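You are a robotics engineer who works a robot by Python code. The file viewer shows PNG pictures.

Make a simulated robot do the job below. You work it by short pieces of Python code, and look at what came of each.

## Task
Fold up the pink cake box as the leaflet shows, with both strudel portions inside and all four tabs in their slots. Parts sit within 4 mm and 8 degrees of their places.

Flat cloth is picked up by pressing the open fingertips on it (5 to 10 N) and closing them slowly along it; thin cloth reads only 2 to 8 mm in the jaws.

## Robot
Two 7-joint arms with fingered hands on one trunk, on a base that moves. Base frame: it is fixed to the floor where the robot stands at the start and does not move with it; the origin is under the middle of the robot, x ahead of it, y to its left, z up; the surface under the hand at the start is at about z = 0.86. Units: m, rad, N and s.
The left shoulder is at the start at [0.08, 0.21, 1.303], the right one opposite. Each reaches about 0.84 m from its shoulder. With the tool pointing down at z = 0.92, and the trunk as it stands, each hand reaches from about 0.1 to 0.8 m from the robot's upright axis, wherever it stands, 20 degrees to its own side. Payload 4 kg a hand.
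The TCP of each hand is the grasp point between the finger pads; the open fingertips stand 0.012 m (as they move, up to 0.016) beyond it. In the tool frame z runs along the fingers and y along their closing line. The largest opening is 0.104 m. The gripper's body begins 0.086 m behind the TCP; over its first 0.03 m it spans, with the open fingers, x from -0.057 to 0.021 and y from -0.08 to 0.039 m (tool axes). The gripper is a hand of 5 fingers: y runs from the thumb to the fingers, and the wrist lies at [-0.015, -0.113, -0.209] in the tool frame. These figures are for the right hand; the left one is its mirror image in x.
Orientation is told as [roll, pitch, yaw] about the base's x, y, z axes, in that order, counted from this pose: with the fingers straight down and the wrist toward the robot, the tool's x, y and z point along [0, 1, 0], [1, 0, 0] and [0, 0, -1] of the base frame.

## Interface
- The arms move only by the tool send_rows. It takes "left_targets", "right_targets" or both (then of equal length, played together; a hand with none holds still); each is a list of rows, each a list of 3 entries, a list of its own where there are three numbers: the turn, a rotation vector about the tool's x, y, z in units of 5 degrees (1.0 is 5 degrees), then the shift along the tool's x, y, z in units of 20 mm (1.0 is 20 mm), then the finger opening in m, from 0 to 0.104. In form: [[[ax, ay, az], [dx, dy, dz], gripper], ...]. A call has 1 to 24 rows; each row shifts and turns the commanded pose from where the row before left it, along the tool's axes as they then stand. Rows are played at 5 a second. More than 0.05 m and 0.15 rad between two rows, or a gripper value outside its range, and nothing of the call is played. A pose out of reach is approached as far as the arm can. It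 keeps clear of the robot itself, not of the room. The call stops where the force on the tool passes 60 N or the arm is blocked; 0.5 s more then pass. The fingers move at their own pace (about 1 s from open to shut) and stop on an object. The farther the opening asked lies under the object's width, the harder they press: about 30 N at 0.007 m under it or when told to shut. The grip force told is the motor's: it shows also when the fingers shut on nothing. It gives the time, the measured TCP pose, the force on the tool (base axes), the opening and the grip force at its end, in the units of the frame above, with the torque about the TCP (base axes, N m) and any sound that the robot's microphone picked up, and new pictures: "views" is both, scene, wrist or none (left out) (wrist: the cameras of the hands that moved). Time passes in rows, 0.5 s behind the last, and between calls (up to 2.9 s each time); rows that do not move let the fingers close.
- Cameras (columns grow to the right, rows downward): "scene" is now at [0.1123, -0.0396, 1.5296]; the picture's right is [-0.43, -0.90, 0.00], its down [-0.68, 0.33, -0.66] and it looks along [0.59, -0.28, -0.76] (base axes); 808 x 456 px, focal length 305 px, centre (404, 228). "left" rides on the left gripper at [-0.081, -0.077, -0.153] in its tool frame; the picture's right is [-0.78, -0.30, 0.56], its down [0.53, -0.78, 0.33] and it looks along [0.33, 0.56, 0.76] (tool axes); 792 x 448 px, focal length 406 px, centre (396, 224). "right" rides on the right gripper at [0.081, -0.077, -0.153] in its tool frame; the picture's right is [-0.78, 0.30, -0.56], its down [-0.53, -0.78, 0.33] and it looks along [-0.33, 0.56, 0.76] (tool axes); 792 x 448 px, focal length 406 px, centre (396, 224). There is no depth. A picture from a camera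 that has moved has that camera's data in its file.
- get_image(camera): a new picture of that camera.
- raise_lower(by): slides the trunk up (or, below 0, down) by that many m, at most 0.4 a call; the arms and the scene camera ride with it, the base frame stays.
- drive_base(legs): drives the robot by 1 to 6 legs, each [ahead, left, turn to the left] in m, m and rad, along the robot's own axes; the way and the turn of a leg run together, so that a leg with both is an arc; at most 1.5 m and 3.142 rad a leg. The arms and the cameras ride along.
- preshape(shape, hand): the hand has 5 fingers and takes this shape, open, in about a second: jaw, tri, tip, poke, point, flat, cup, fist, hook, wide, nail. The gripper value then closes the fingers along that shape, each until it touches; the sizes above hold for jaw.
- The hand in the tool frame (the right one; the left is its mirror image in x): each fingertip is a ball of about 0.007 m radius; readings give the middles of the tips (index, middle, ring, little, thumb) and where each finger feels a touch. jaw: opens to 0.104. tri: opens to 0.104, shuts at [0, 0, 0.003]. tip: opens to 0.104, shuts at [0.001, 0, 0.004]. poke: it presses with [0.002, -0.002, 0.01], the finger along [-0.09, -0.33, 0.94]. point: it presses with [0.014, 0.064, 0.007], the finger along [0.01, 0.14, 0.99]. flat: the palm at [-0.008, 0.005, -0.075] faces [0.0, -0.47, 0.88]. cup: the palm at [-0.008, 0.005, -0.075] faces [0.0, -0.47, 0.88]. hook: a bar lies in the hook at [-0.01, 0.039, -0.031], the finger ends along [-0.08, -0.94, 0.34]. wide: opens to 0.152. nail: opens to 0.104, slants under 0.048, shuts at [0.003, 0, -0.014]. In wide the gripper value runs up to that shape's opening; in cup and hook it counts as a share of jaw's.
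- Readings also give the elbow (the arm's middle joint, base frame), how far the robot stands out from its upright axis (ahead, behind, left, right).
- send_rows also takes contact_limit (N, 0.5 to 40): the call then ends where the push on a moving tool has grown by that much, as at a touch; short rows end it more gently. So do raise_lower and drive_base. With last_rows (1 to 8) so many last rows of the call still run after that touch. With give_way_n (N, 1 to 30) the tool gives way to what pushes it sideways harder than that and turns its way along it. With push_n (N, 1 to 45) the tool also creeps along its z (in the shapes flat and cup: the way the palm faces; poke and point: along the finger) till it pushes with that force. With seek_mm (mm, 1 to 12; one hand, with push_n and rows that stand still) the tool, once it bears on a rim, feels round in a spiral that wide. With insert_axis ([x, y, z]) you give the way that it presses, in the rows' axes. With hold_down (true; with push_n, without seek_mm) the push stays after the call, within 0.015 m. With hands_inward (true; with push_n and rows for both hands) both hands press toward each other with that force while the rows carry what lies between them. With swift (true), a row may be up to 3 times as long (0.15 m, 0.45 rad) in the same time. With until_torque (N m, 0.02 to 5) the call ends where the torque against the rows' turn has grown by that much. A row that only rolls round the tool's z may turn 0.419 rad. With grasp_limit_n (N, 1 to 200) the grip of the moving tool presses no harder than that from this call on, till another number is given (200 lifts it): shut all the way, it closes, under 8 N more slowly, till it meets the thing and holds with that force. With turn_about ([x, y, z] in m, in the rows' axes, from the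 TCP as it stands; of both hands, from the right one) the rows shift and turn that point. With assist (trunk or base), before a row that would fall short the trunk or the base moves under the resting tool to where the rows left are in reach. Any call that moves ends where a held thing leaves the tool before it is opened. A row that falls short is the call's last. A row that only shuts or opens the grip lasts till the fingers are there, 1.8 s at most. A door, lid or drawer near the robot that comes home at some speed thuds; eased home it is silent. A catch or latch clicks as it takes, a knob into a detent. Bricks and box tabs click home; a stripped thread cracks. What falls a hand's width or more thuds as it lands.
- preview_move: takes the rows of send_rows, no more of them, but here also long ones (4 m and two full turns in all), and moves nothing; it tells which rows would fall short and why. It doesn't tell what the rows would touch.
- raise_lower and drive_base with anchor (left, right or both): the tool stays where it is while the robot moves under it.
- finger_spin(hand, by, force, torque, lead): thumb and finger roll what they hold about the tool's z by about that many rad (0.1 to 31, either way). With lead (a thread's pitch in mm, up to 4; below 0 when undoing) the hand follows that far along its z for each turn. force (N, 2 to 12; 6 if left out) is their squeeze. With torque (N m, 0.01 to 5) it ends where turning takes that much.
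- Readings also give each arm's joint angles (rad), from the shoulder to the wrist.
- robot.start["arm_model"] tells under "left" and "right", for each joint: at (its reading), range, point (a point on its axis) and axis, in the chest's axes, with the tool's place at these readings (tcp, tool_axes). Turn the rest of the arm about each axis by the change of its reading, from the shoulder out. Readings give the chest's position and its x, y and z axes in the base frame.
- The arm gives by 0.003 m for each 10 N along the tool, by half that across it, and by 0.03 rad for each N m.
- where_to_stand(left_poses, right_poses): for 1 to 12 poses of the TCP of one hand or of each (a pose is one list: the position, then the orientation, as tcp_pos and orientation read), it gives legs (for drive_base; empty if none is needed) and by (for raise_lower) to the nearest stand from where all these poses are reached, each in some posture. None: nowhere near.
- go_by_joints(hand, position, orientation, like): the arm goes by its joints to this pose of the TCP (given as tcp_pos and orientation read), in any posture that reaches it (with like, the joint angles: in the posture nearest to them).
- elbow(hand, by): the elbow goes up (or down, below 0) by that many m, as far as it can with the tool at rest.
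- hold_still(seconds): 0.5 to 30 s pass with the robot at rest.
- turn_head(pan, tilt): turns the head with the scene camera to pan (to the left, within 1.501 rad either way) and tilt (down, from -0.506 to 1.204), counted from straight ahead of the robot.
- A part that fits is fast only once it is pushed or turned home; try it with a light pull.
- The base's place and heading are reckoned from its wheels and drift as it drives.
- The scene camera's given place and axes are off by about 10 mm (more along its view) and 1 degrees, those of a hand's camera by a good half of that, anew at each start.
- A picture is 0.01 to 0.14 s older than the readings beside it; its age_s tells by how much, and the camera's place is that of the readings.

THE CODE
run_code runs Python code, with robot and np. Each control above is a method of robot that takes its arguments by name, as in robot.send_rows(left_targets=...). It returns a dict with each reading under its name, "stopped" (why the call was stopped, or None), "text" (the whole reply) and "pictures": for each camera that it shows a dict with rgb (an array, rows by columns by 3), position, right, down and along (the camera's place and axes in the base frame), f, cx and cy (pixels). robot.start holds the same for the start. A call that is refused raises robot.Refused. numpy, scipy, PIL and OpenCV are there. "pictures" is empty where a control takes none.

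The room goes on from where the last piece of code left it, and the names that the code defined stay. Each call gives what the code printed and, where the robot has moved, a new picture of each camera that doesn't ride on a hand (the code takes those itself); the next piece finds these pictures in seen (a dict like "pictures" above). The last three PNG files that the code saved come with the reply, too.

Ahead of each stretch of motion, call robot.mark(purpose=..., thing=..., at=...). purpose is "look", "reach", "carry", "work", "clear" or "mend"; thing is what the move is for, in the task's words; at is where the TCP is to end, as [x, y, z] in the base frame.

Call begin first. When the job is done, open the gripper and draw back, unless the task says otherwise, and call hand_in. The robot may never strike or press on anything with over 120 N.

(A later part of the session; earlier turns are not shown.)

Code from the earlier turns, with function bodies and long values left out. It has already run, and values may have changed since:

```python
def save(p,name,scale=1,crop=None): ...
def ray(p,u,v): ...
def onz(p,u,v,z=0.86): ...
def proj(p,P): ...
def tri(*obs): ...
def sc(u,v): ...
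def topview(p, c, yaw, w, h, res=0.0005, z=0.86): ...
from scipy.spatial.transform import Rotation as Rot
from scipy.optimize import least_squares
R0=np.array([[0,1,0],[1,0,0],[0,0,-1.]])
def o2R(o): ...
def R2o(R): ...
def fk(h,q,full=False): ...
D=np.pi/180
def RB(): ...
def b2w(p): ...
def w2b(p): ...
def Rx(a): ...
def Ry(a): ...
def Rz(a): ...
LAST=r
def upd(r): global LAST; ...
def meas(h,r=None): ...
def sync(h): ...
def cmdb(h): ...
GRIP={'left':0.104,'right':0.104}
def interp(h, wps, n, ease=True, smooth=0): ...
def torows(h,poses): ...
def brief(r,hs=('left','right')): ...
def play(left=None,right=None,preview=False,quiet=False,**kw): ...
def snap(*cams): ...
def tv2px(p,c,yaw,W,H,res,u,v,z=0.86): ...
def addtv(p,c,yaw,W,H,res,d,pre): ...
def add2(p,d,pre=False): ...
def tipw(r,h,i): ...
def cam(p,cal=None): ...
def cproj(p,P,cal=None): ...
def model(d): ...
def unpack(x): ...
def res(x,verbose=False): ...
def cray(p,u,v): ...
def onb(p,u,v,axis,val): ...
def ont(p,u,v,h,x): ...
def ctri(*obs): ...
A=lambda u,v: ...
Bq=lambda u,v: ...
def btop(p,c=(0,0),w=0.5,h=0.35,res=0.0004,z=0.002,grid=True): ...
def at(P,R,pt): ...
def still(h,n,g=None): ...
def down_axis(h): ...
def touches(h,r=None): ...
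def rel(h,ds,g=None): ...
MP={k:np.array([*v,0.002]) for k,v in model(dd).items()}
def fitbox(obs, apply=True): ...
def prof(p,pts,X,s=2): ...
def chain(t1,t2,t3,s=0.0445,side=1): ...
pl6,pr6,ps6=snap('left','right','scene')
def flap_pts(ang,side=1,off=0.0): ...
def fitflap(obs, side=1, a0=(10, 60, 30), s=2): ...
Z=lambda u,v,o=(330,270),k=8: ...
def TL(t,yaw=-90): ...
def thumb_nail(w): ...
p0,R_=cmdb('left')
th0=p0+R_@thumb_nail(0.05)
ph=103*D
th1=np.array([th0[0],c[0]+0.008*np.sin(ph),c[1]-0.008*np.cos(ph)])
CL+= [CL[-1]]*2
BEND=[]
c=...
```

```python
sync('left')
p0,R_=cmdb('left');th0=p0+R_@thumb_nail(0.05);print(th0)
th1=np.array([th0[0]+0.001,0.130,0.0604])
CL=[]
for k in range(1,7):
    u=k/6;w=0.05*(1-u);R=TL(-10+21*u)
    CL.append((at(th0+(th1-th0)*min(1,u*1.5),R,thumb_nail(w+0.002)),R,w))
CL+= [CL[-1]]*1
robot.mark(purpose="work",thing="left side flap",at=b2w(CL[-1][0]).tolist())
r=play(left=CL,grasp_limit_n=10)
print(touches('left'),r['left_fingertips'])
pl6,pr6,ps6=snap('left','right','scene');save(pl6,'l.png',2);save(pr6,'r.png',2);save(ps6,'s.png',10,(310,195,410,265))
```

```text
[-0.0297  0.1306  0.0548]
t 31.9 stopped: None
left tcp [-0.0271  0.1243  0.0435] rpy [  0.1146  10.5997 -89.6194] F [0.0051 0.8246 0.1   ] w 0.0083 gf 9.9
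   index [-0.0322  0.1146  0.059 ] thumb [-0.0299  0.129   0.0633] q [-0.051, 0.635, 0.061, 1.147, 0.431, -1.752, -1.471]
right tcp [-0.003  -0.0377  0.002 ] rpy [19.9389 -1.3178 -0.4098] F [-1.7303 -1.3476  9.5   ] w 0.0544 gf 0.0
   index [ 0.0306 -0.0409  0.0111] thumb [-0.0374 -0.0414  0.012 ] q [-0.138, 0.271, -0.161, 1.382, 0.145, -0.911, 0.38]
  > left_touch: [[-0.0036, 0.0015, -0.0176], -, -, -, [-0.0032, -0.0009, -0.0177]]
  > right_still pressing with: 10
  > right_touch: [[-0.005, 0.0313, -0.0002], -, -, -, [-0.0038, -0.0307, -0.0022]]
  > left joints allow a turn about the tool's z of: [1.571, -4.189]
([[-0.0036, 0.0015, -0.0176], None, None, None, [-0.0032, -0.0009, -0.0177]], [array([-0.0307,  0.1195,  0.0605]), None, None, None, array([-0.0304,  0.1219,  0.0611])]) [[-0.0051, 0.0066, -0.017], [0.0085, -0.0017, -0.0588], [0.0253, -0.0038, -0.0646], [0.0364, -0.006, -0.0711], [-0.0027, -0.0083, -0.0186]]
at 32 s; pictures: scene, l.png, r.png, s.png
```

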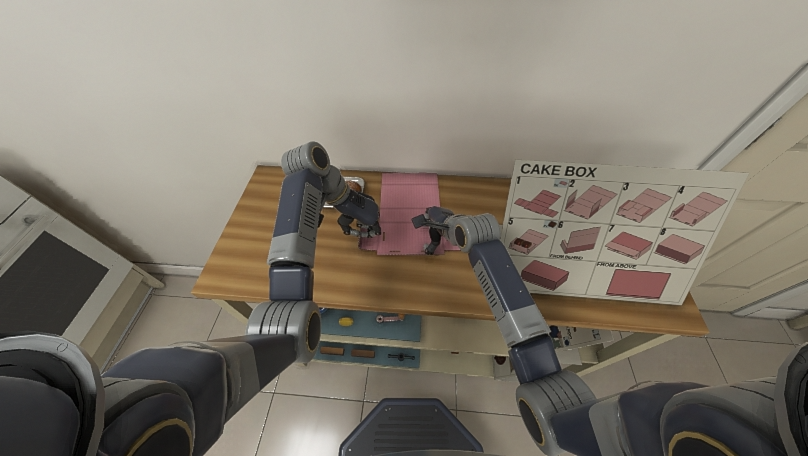

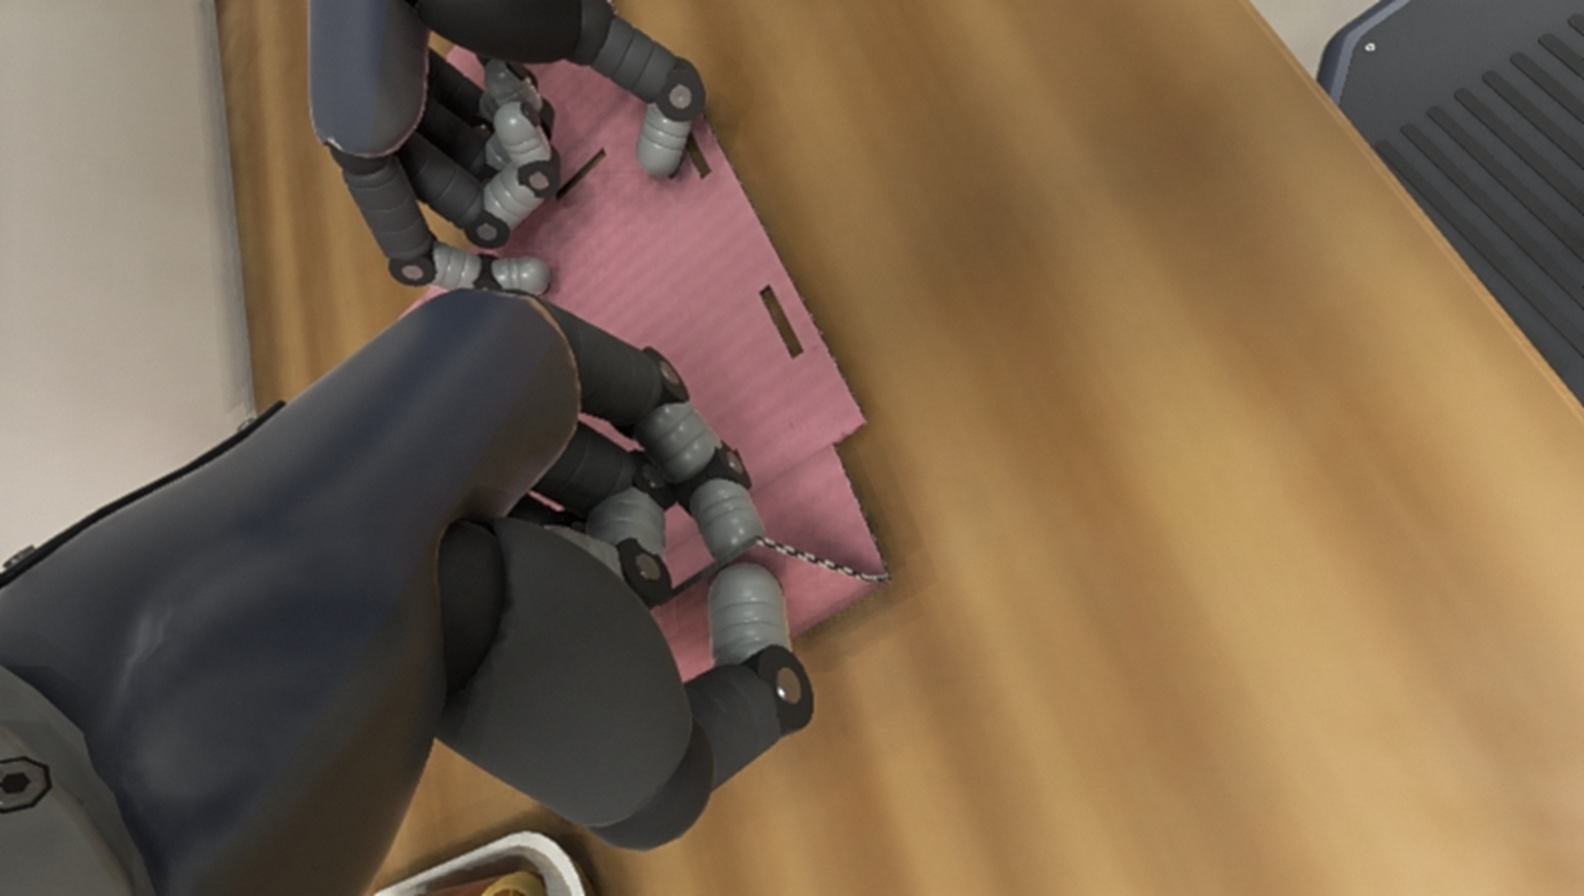

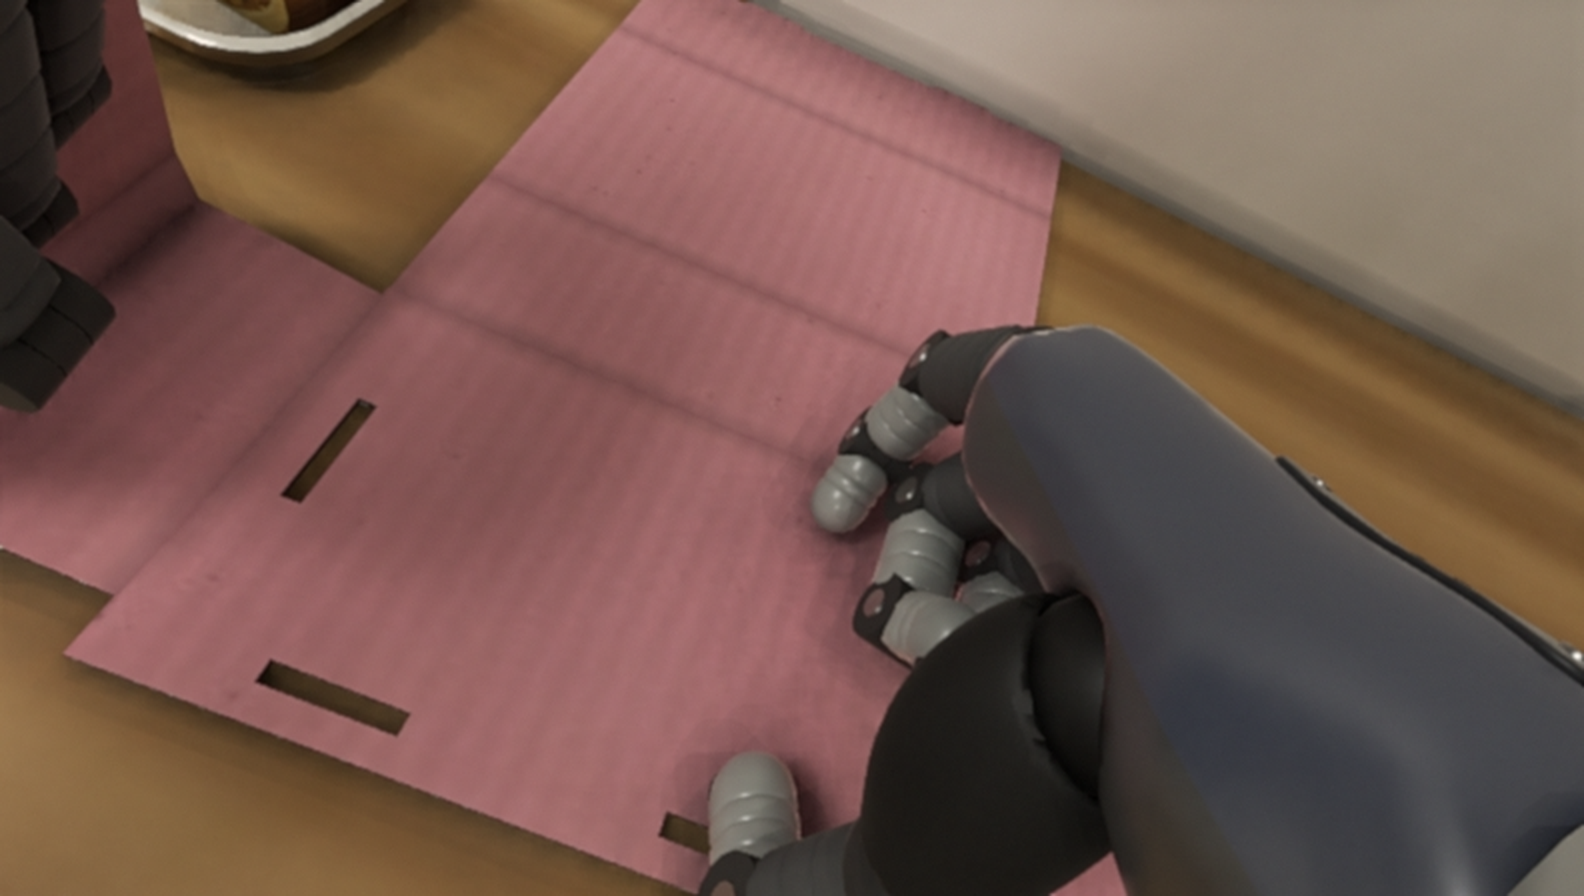

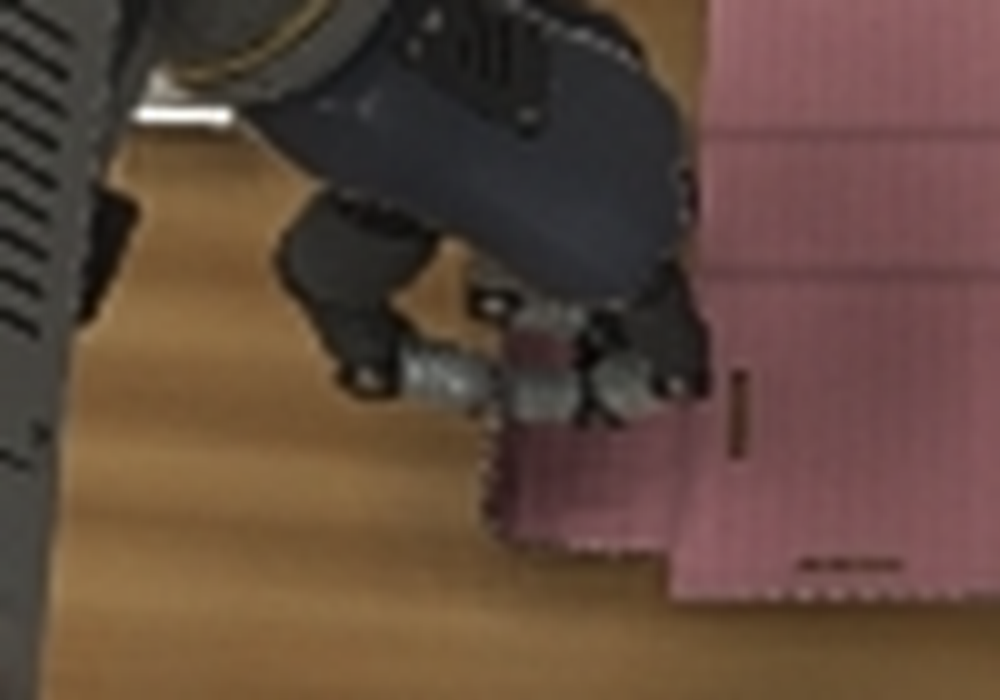

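```python
a=fitflap([(pl6,[('FL',864,422),('LRF',834,445),('SFL',781,321),('SR',581,174),('c2f',886,577),('ef',759,541)]),(pr6,[('FL',64,654),('SL',329,451),('SFL',332,697),('LRB',385,292),('TR',1061,150),('c2b',200,201),('c3b',177,155)])])
PP=np.array([-0.0034,0.0003,-0.0177])
sync('left');p0,R_=cmdb('left');pp=p0+R_@PP
c3=chain(*a)[2];s_=np.linalg.norm(pp[1:]-c3);print(pp,s_,chain(*a,s=s_)[-1])
off=pp[1:]-chain(*a,s=s_)[-1]
BEND=[]
for u in np.arange(1,9)/8:
    s=a*(1-u)+np.array([3,57,86])*u
    R=TL(11+(48-11)*u);c=chain(*s,s=s_)[-1]+off*(1-u)
    BEND.append((at([pp[0],*c],R,PP),R,0.0))
robot.mark(purpose="work",thing="left side flap",at=b2w(BEND[-1][0]).tolist())
r=play(left=BEND)
print(touches('left'))
pl6,pr6,ps6=snap('left','right','scene');save(pl6,'l.png',2);save(pr6,'r.png',2);save(ps6,'s.png',10,(310,195,410,265))
```

```text
angles [ 9.5 78.  11.5] +- [0.6 1.5 2.1] cost 19.5 shifts [array([ 0.0006, -0.001 , -0.0002]), array([ 0.0008,  0.0008, -0.0021])]
[[0.084, 0.001], [0.1279, 0.0083], [0.1285, 0.023], [0.1216, 0.067]]
[-0.0305  0.1207  0.0608] 0.038607892056995885 [0.1225 0.0612]
t 34.0 stopped: None
left tcp [-0.028   0.117   0.0284] rpy [  0.1719  48.6441 -90.1923] F [ 0.8407 -1.3391  3.6   ] w 0.0024 gf 9.7
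   index [-0.0329  0.1012  0.0331] thumb [-0.0317  0.1097  0.0445] q [-0.246, 0.744, -0.237, 0.92, -0.028, -1.731, -1.157]
right tcp [-0.0029 -0.0378  0.002 ] rpy [20.1681 -1.3178 -0.5244] F [-1.5495  0.4461 10.2   ] w 0.0544 gf 0.1
   index [ 0.0307 -0.041   0.0111] thumb [-0.0373 -0.0414  0.012 ] q [-0.14, 0.271, -0.161, 1.381, 0.143, -0.911, 0.382]
  > left_touch: [[-0.0016, 0.0007, -0.0124], -, -, -, [-0.001, -0.0012, -0.0118]]
  > right_still pressing with: 10
  > right_touch: [[-0.0049, 0.0319, -0.0004], -, -, -, [-0.0038, -0.0311, -0.0007]]
  > left joints allow a turn about the tool's z of: [0.698, -1.745]
([[-0.0016, 0.0007, -0.0124], None, None, None, [-0.001, -0.0012, -0.0118]], [array([-0.0297,  0.1072,  0.0361]), None, None, None, array([-0.0291,  0.1089,  0.0371])])
at 34 s; pictures: scene, l.png, r.png, s.png
```

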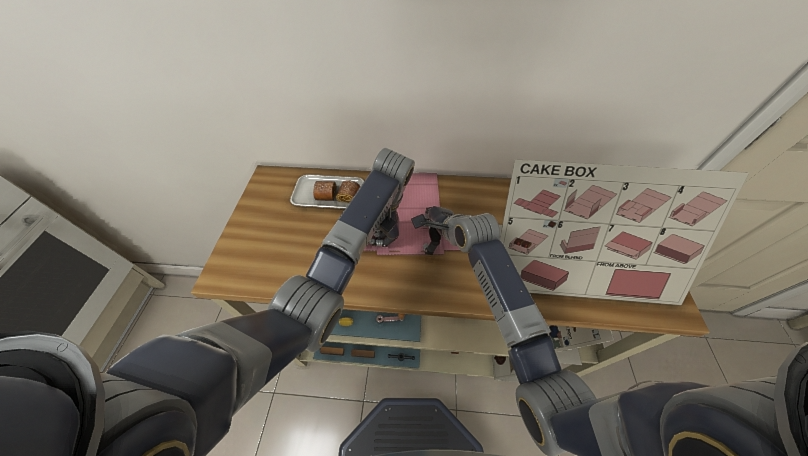

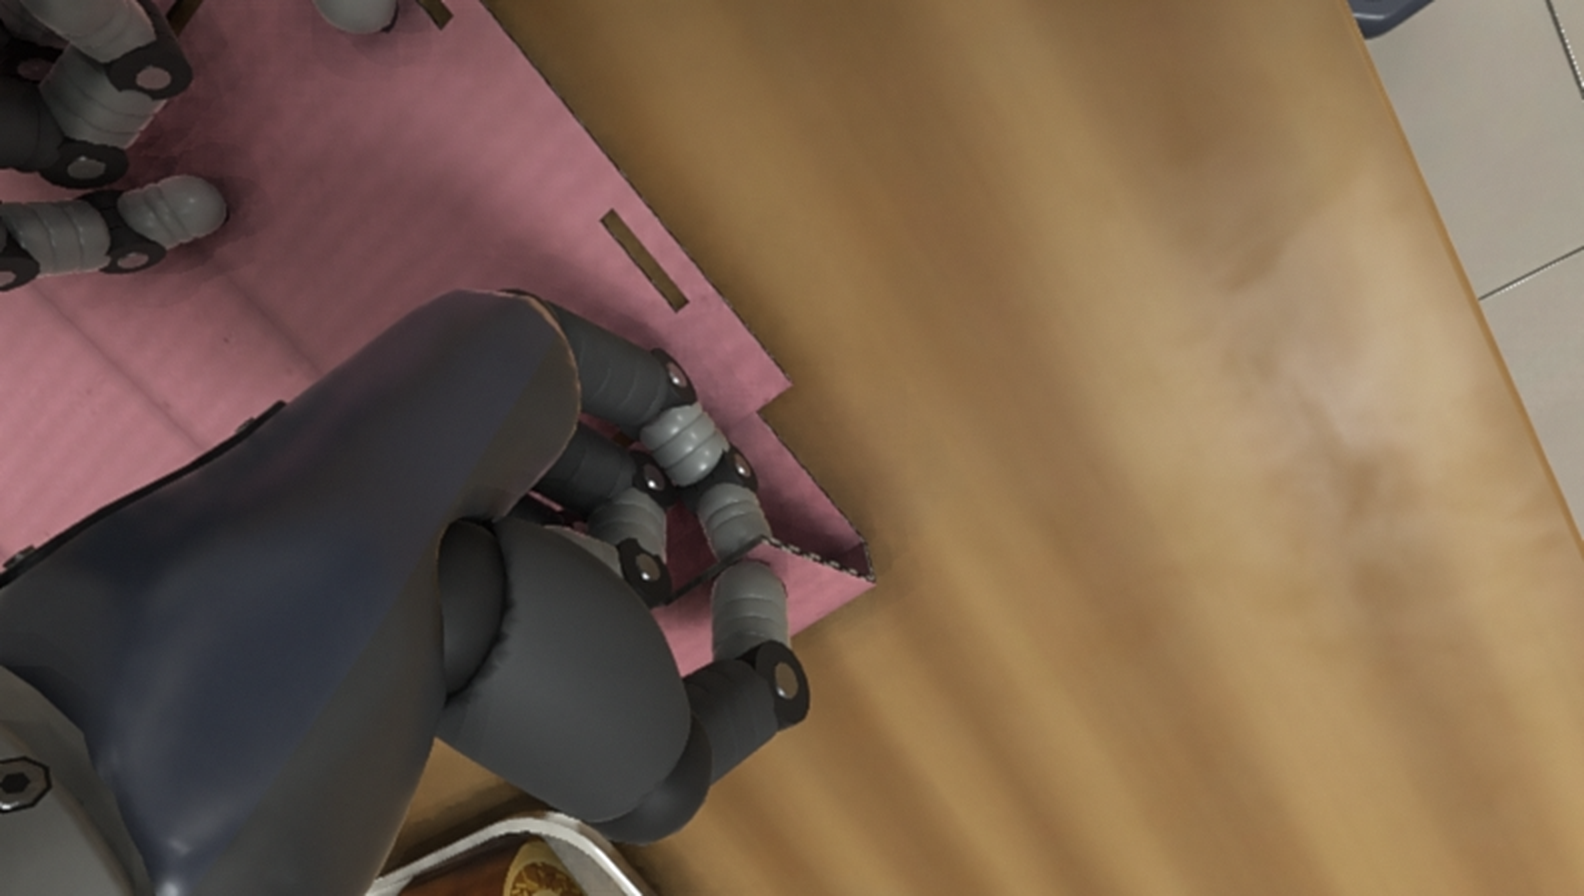

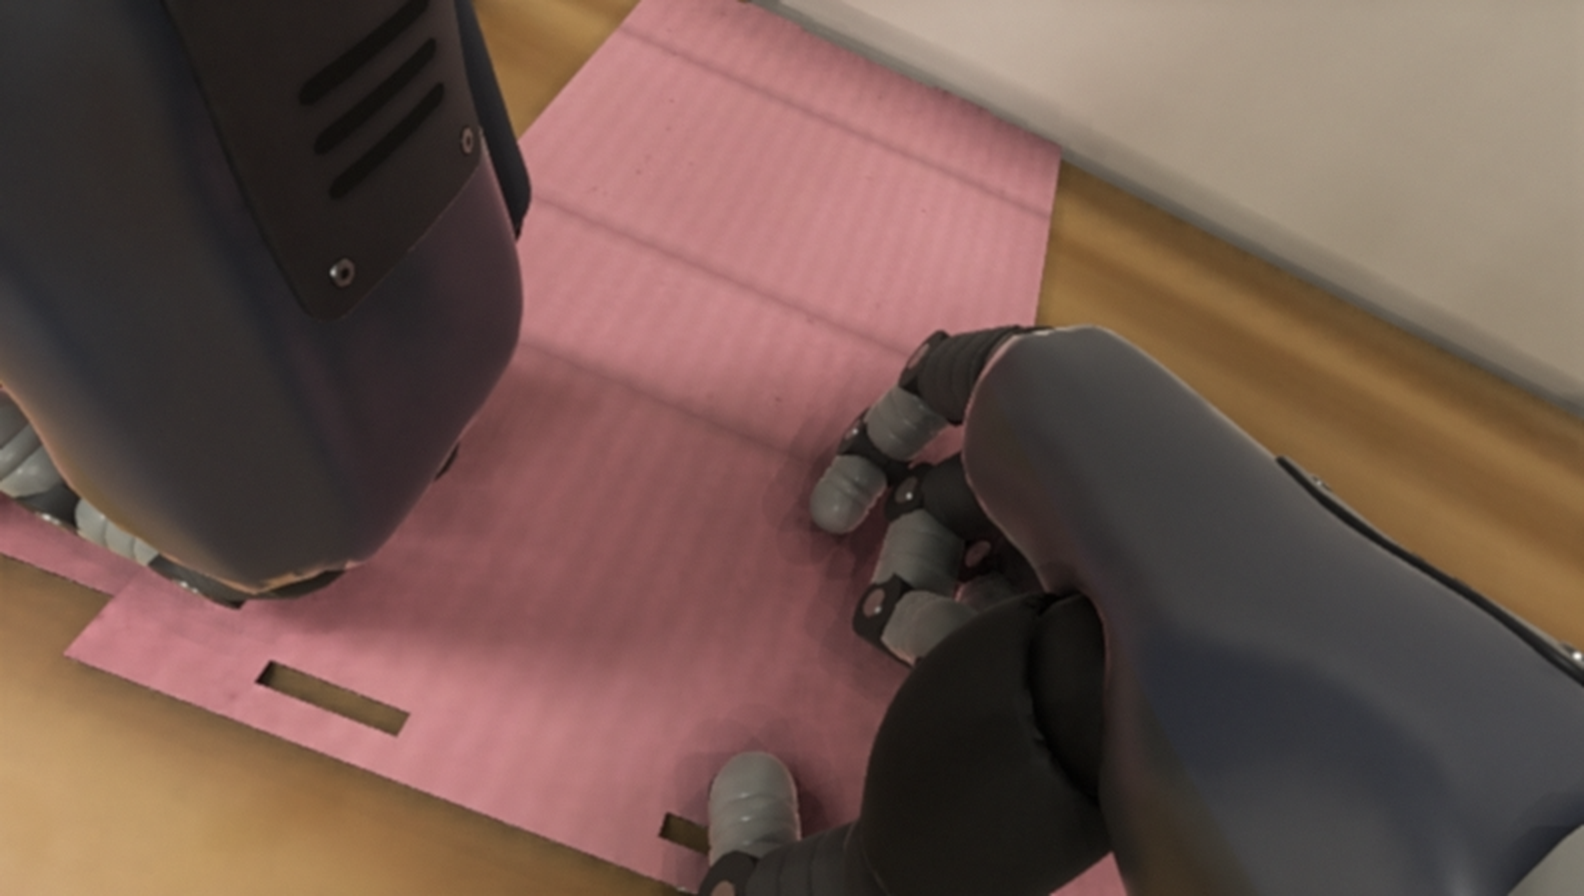

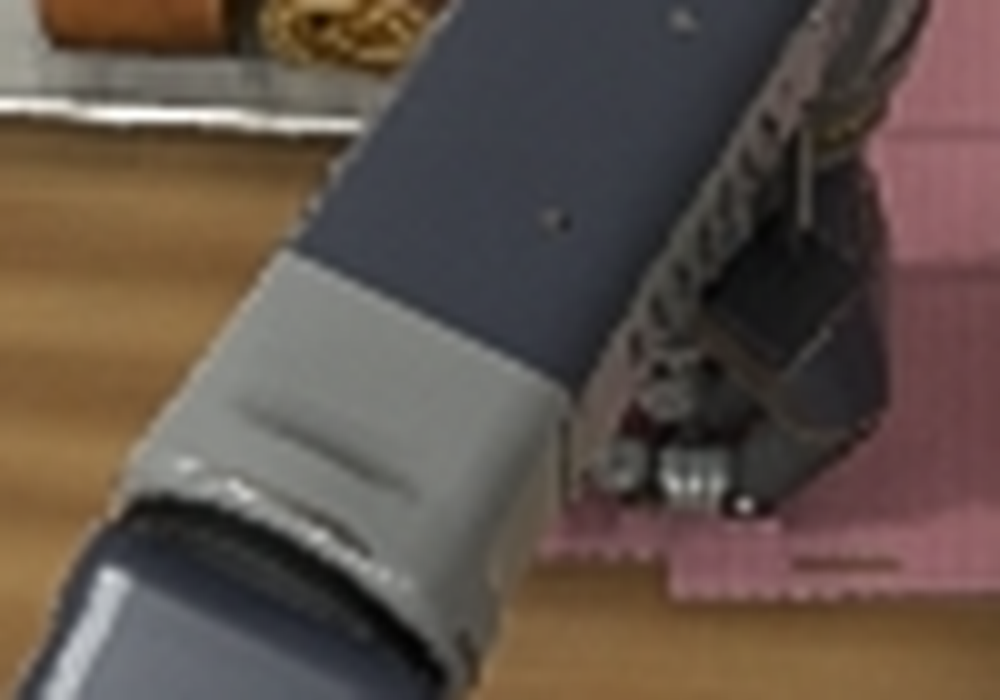

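```python
save(pl6,'l.png',10,(330,170,460,330))
a=fitflap([(pl6,[('FL',791,383),('LRF',757,411),('SFL',645,261),('c2f',865,543),('c3f',873,578),('ef',764,539)])],a0=(0,50,90))
```

```text
angles [-0.5 69.5 70.4] +- [1.2 2.3 2.4] cost 13.0 shifts [array([ 0.0011, -0.0006,  0.0018])]
[[0.084, 0.001], [0.1285, 0.0006], [0.1338, 0.0143], [0.1, 0.0433]]
at 34 s; pictures: l.png
```

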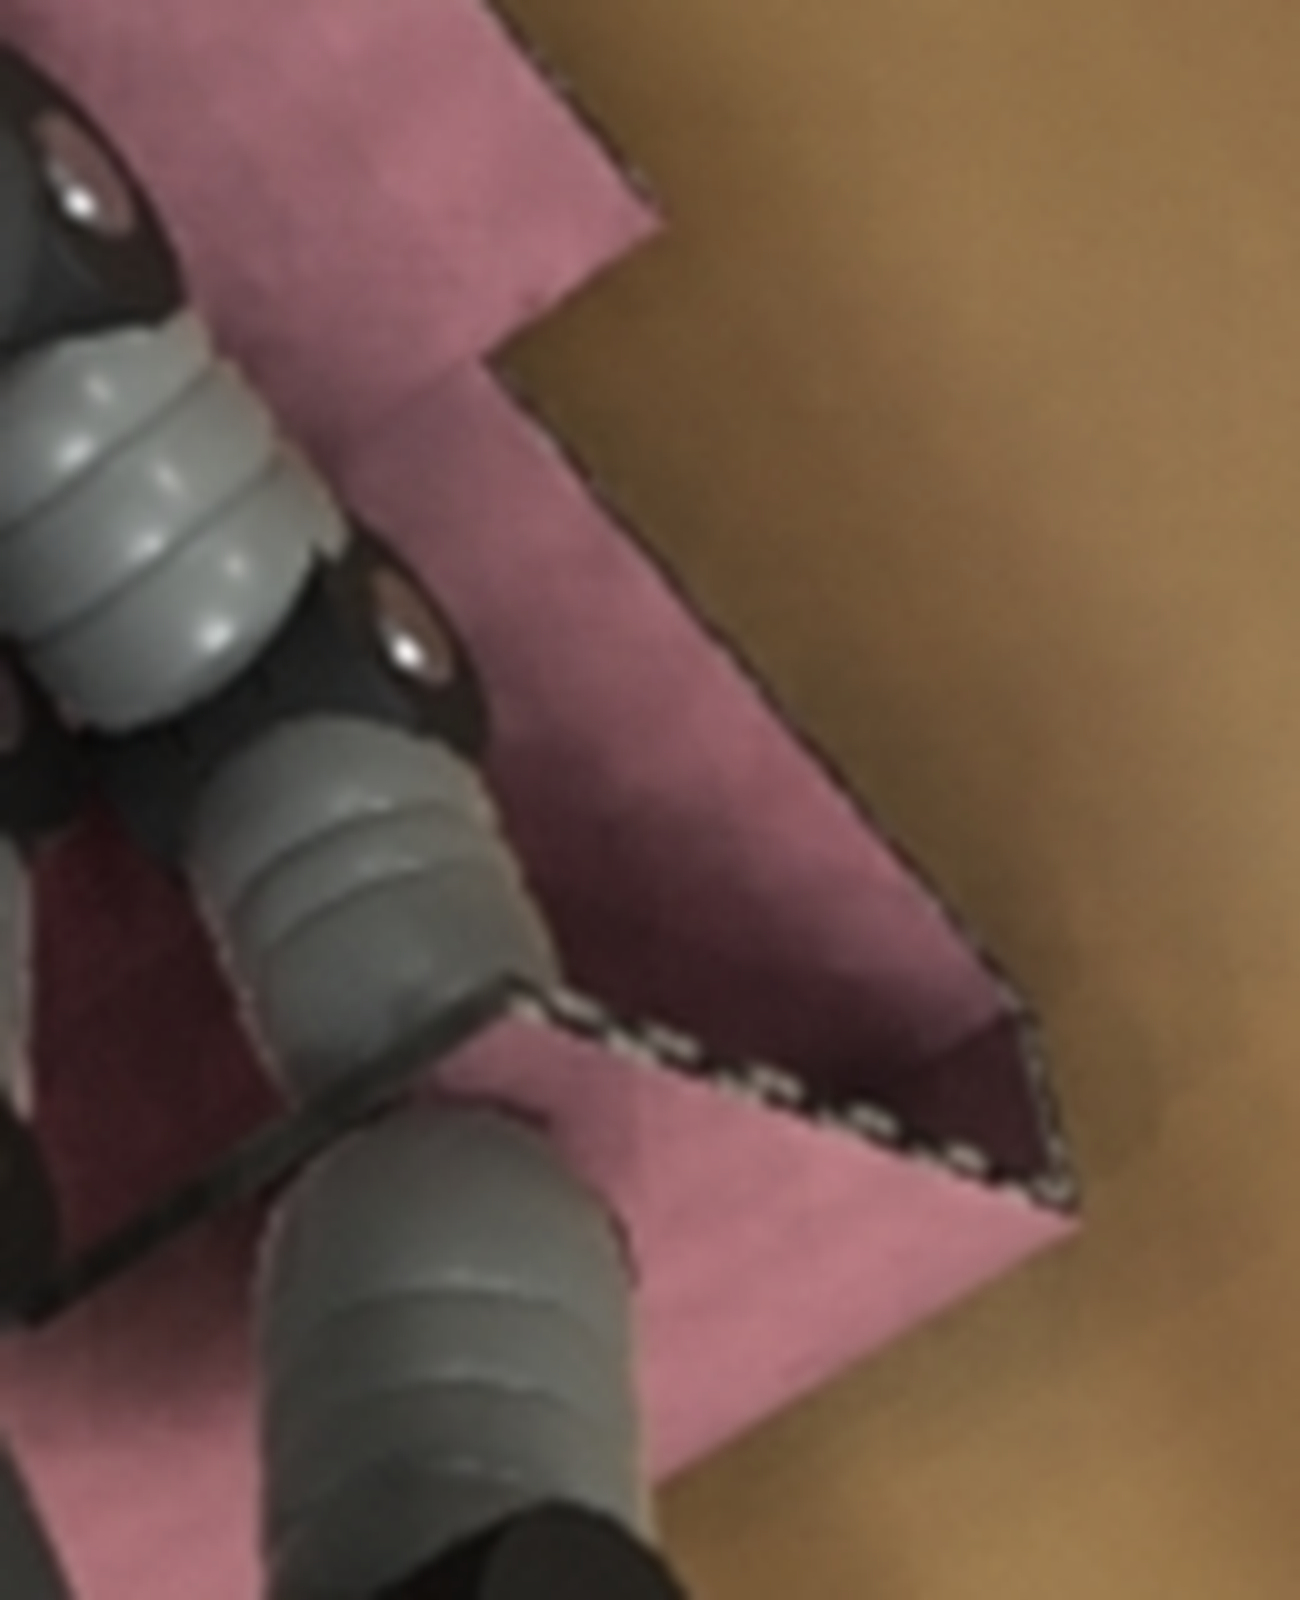

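```python
PP2=np.array([-0.0013,-0.0002,-0.0121])
sync('left');p0,R_=cmdb('left');pp=p0+R_@PP2;s_=0.034;a=np.array([0,69.5,70.4])
off=pp[1:]-chain(*a,s=s_)[-1];print(off)
UP=[]
for u in np.arange(1,5)/4:
    s=a*(1-u)+np.array([26,57,60])*u
    R=TL(48);c=chain(*s,s=s_)[-1]+off
    UP.append((at([pp[0],*c],R,PP2),R,0.0))
c=chain(12,55,57,s=0.042)[-1];R=TL(36);UP.append((at([pp[0],*(0.5*c+0.5*chain(26,57,60,s=s_)[-1])],TL(42),PP2),TL(42),0.02))
UP.append((at([pp[0],*c],R,PP2),R,0.035))
robot.mark(purpose="work",thing="left side flap",at=b2w(UP[-1][0]).tolist())
play(left=UP,preview=False,quiet=True)
robot.mark(purpose="reach",thing="left side wall",at=b2w([-0.011,0.105,0.095]).tolist())
r=play(left=interp('left',[([-0.025,0.105,0.082],TL(20),0.06),([-0.011,0.112,0.098],TL(-15),0.10)],8,smooth=1))
r=upd(robot.preshape(shape='jaw',hand='left'));GRIP['left']=0.104;brief(r,['left'])
pl7,pr7,ps7=snap('left','right','scene');save(pl7,'l.png',2);save(pr7,'r.png',2);save(ps7,'s.png',10,(310,195,410,265))
```

```text
[ 0.0004 -0.0001]
t 38.1 stopped: None
left tcp [-0.0106  0.1118  0.0973] rpy [  0.1146 -15.5272 -90.135 ] F [ 0.4334 -0.512   0.8   ] w 0.0977 gf 0.0
   index [-0.0116  0.0569  0.1099] thumb [-0.0106  0.1667  0.0803] q [0.024, 0.723, 0.255, 1.016, 0.763, -1.848, -1.597]
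right tcp [-0.003  -0.0376  0.0024] rpy [20.0535 -1.2605 -0.4098] F [-1.3366 -0.4284  9.1   ] w 0.0542 gf 0.1
   index [ 0.0316 -0.0415  0.0114] thumb [-0.038  -0.0419  0.0111] q [-0.138, 0.271, -0.161, 1.382, 0.145, -0.911, 0.38]
  > right_still pressing with: 10
  > right_touch: [[-0.0051, 0.0331, -0.0008], -, -, -, [-0.0038, -0.0311, -0.0024]]
  > left joints allow a turn about the tool's z of: [1.571, -4.712]
t 39.0 stopped: None
left tcp [-0.0107  0.1116  0.0969] rpy [  0.     -15.3553 -90.135 ] F [ 0.1681 -0.2678  0.1   ] w 0.1007 gf 0.0
   index [-0.0164  0.0543  0.1095] thumb [-0.0105  0.1683  0.0795] q [0.023, 0.723, 0.253, 1.016, 0.761, -1.847, -1.595]
  > right_still pressing with: 10
  > right_touch: [[-0.0051, 0.0323, -0.0008], -, -, -, [-0.0034, -0.0309, -0.002]]
at 39 s; pictures: scene, l.png, r.png, s.png
```

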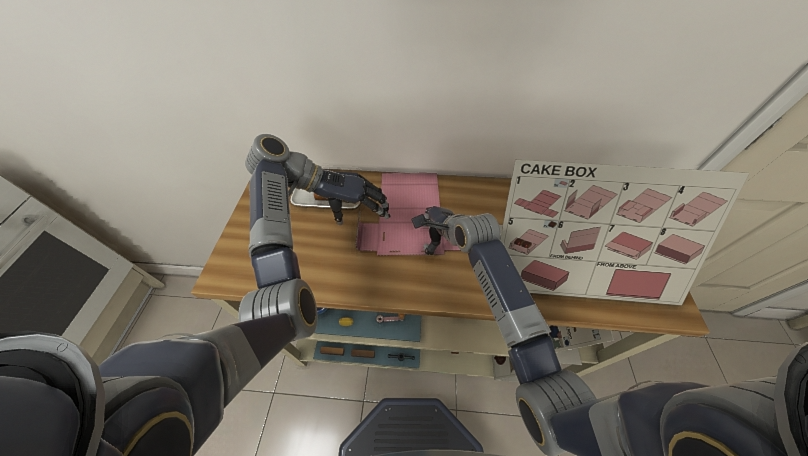

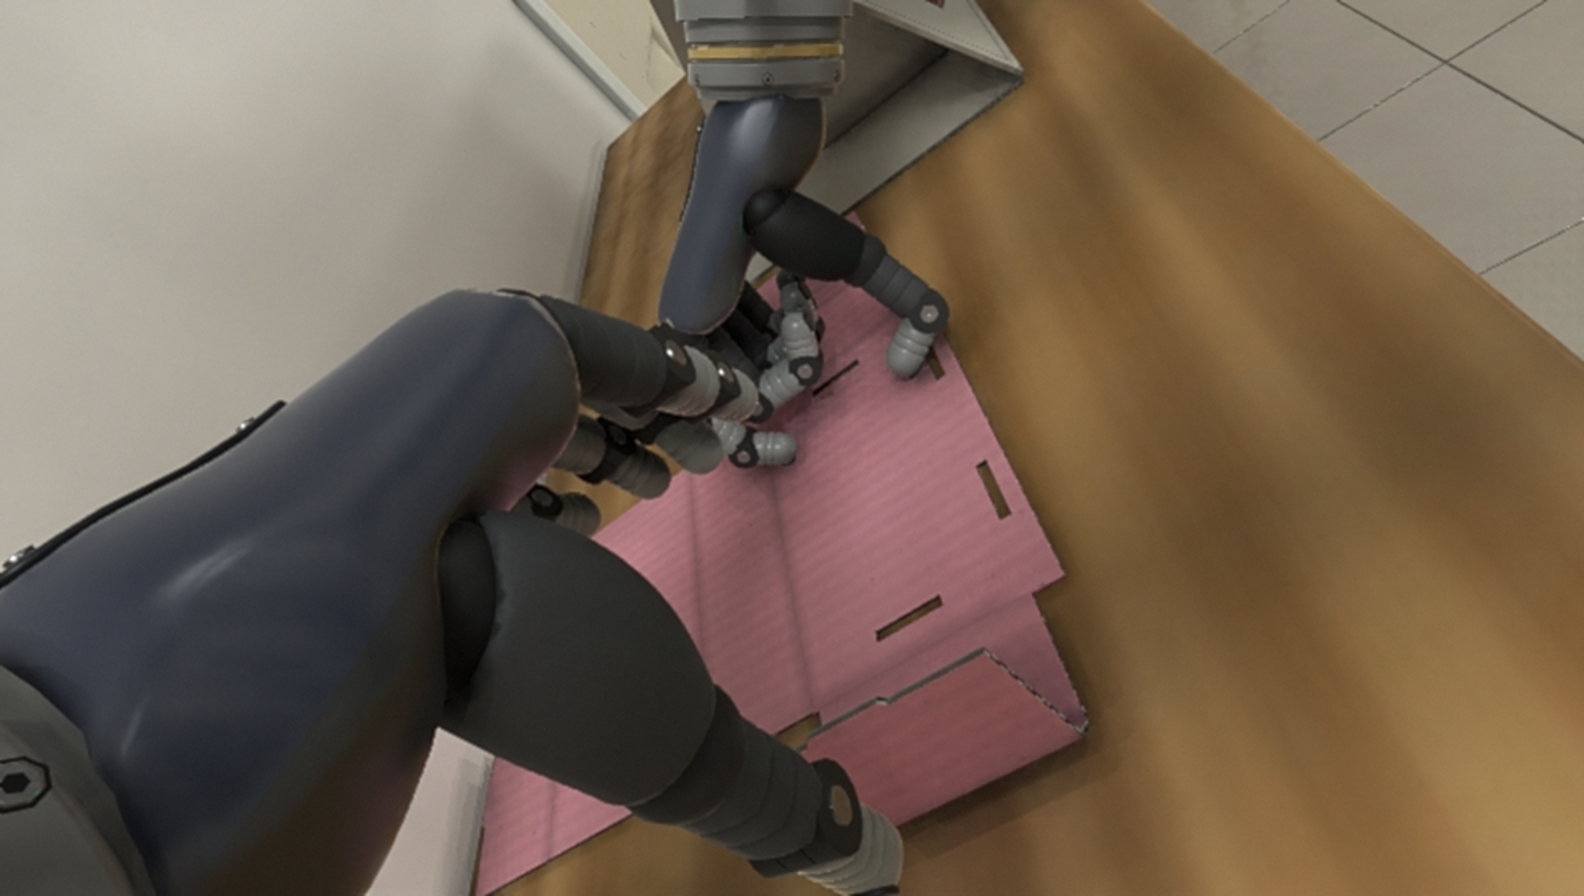

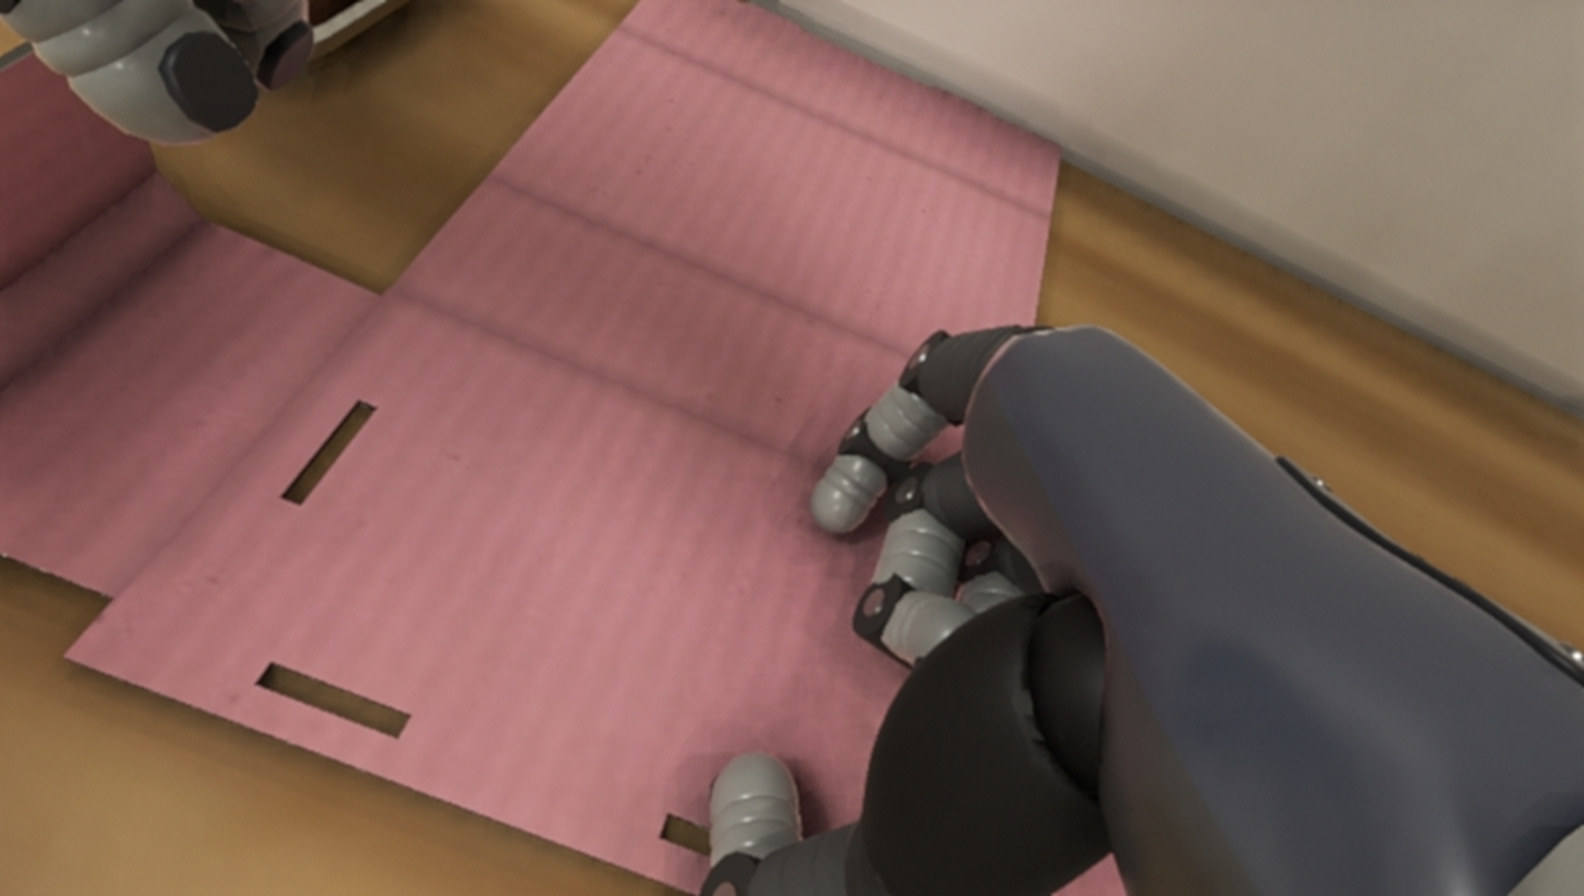

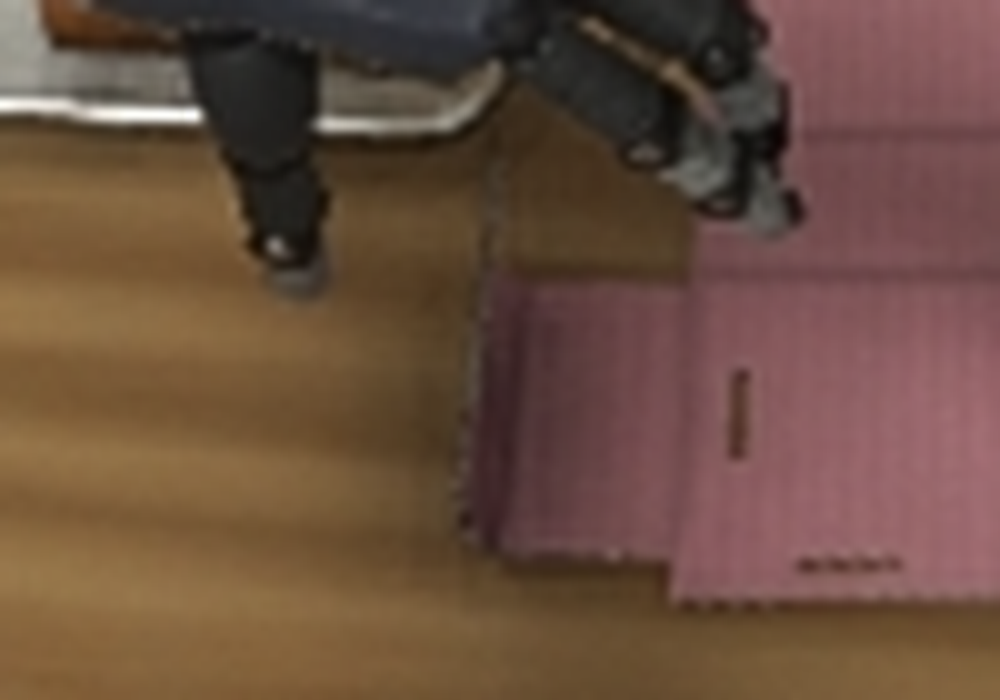

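```python
a=fitflap([(pl7,[('FL',1063,574),('LRF',1031,594),('SFL',993,490),('SL',909,618),('SR',836,378),('c2f',1085,720),('c3f',1084,731),('ef',986,651)]),(pr7,[('FL',64,655),('SL',329,452),('SFL',333,699),('LRB',385,293),('TR',1061,150),('c2b',208,221),('c3b',157,171)])],a0=(2,55,50))
save(pl7,'l.png',10,(470,270,570,390))
print(LAST['left_fingertips'])
```

```text
angles [ 1.7 53.8 43.5] +- [0.6 1.6 1.9] cost 13.7 shifts [array([-0.001 , -0.0012, -0.0016]), array([ 0.0007,  0.0008, -0.002 ])]
[[0.084, 0.001], [0.1285, 0.0023], [0.1368, 0.0144], [0.1299, 0.0584]]
[[-0.0056, 0.0586, 0.003], [0.011, 0.0537, 0.005], [0.0283, 0.0551, 0.0009], [0.0425, 0.0477, -0.0143], [0.0, -0.0593, 0.0018]]
at 39 s; pictures: l.png
```

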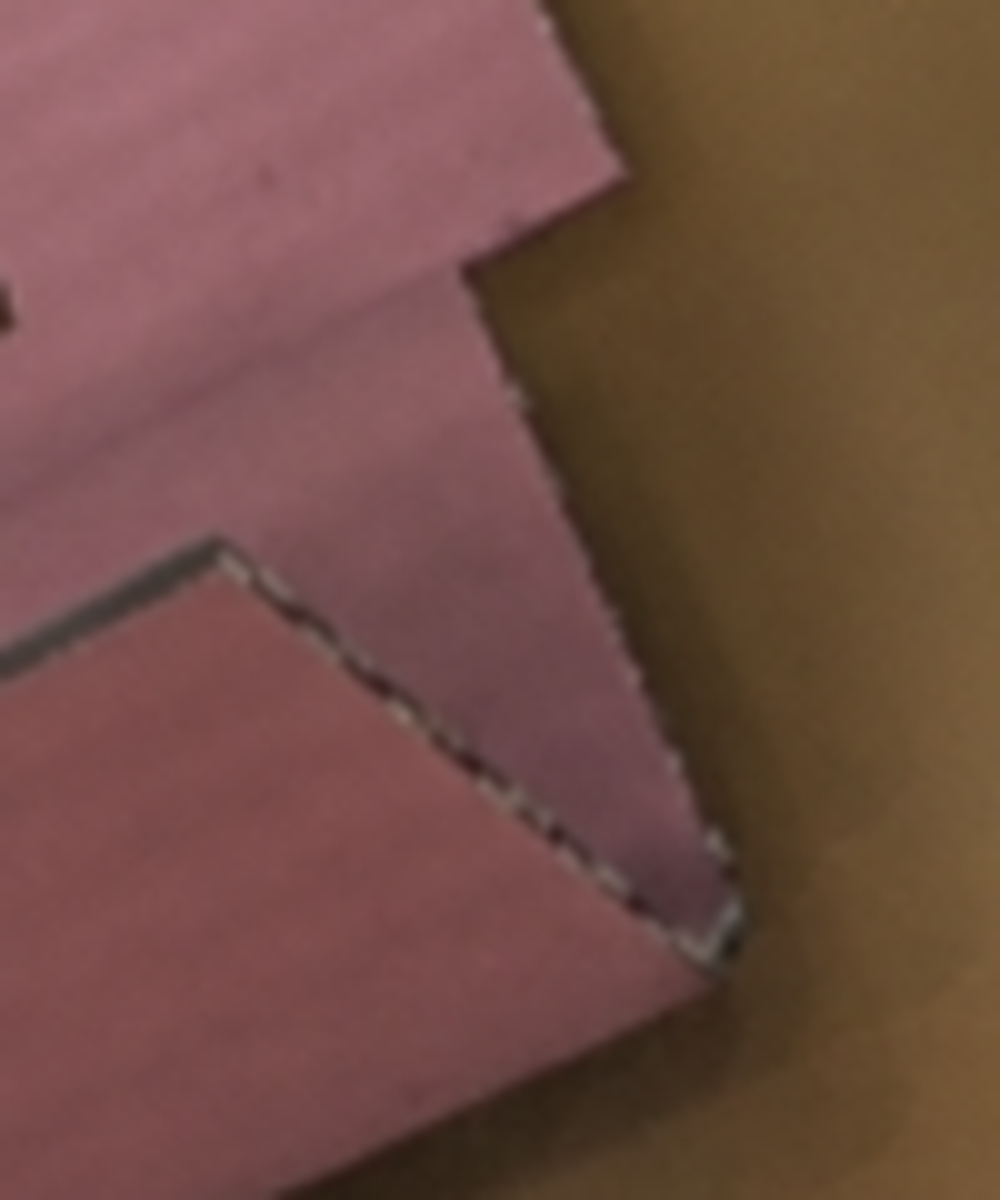

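```python
from scipy.optimize import brentq
def segd(p,a,b):
    t=np.clip((p-a)@(b-a)/((b-a)@(b-a)),0,1);return np.linalg.norm(p-a-t*(b-a))
def ball_on(ang,rho,r=0.008):
    P=chain(*ang);c1=P[0]
    pos=lambda al:c1+rho*np.array([np.cos(al*D),np.sin(al*D)])
    f=lambda al:min(segd(pos(al),P[i],P[i+1]) for i in range(3))-r
    al=ang[0]-40
    while f(al+0.5)>0 and al<ang[0]+40: al+=0.5
    return pos(brentq(f,al,al+0.5))
def thumb_jaw(w): return np.array([0,-(w/2+0.0075),0.0022])
def fing_jaw(w): return np.array([0,(w/2+0.007),0.004])
XL=-0.009
t1s=np.array([4,9,16,24,33,42,51,60,69,78,87,96,104,110,113]);rh=np.interp(t1s,[2,30,55,80,100],[0.0605,0.056,0.049,0.042,0.039])
RAISE=[]
for t,q in zip(t1s,rh):
    b=ball_on((t,56,44),q);w=np.interp(t,[0,60],[0.08,0.07]);R=TL(np.interp(t,[0,60,113],[-15,-18,-22]))
    RAISE.append((at([XL,*b],R,thumb_jaw(w)),R,w));print(t,b,(RAISE[-1][0]+R@fing_jaw(w))[1:],chain(t,56,44)[-1])
R=TL(-15)
APP=interp('left',[(at([XL,0.153,0.03],R,thumb_jaw(0.085)),R,0.085),(at([XL,0.149,0.0125],R,thumb_jaw(0.08)),R,0.08)],7,smooth=1)
play(APP+RAISE,preview=True)
```

```text
4 [0.1429 0.0133] [0.0519 0.0362] [0.125 0.06 ]
9 [0.1411 0.0172] [0.051  0.0403] [0.1197 0.0634]
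16 [0.1382 0.0224] [0.0493 0.0457] [0.1118 0.0672]
24 [0.1343 0.0277] [0.0469 0.0513] [0.1023 0.0705]
33 [0.1294 0.0323] [0.0437 0.056 ] [0.0912 0.0725]
42 [0.1246 0.0345] [0.0405 0.0585] [0.08   0.0727]
51 [0.12   0.0359] [0.0375 0.0601] [0.0688 0.0712]
60 [0.1141 0.0379] [0.0332 0.0623] [0.058 0.068]
69 [0.1074 0.0396] [0.0267 0.0649] [0.0478 0.0631]
78 [0.1005 0.0402] [0.0202 0.0665] [0.0386 0.0567]
87 [0.0941 0.0407] [0.0141 0.0679] [0.0304 0.0489]
96 [0.0879 0.0404] [0.0082 0.0686] [0.0236 0.0399]
104 [0.0825 0.04  ] [0.0032 0.069 ] [0.0188 0.0311]
110 [0.0785 0.0396] [-0.0007  0.0693] [0.016  0.0241]
113 [0.0764 0.0393] [-0.0026  0.0692] [0.0149 0.0205]
every row is in reach
left fingertips at the last pose, as now bent (base frame): [[0.537, -0.395, 0.935], [0.555, -0.395, 0.931], [0.571, -0.399, 0.936], [0.589, -0.39, 0.948], [0.568, -0.29, 0.892]]
at 39 s; pictures: scene
```

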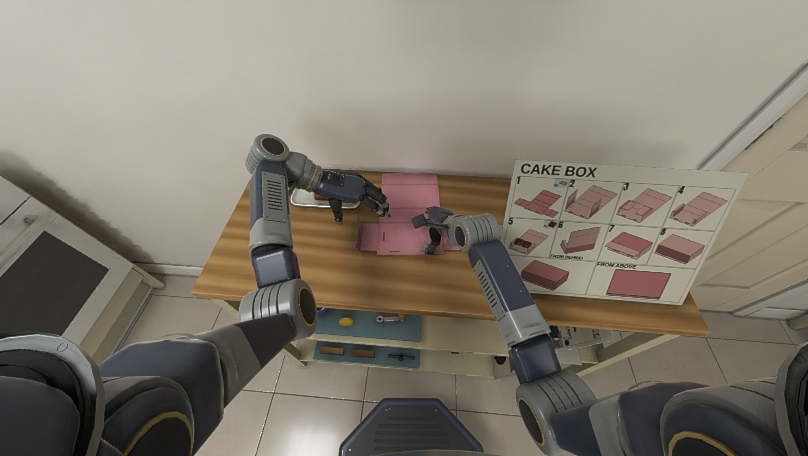

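```python
robot.mark(purpose="work",thing="left side wall",at=b2w(RAISE[-1][0]).tolist())
r=play(left=APP+RAISE+[RAISE[-1]])
print(touches('left'),r['left_fingertips'])
pl7,pr7,ps7=snap('left','right','scene');save(pl7,'l.png',2);save(pr7,'r.png',2);save(ps7,'s.png',10,(340,195,440,265))
```

```text
t 44.1 stopped: None
left tcp [-0.0063  0.0426  0.0604] rpy [  0.     -20.6838 -89.8486] F [ 1.6389 10.1766 10.8   ] w 0.0706 gf 0.0
   index [-0.0118  0.0062  0.0686] thumb [-0.0048  0.0856  0.0412] q [-0.105, 0.698, 0.304, 0.89, 0.806, -1.669, -1.641]
right tcp [-0.0023 -0.0394  0.0016] rpy [19.7097 -1.3178 -0.238 ] F [-0.7316 -4.6038  9.4   ] w 0.0543 gf 0.1
   index [ 0.0315 -0.0423  0.0106] thumb [-0.0376 -0.0428  0.0106] q [-0.134, 0.274, -0.159, 1.381, 0.148, -0.915, 0.372]
  > left_touch: [-, -, -, -, [-0.0011, -0.051, 0.0104]]
  > right_still pressing with: 10
  > right_touch: [-, -, -, -, [-0.0036, -0.0314, -0.0018]]
  > left joints allow a turn about the tool's z of: [0.873, -4.189]
([None, None, None, None, [-0.0011, -0.051, 0.0104]], [None, None, None, None, array([-0.0075,  0.0866,  0.0327])]) [[-0.0056, 0.0369, 0.0052], [0.0111, 0.0402, 0.0048], [0.027, 0.0415, -0.0001], [0.0417, 0.0396, -0.0125], [0.0016, -0.047, 0.0028]]
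at 44 s; pictures: scene, l.png, r.png, s.png
```

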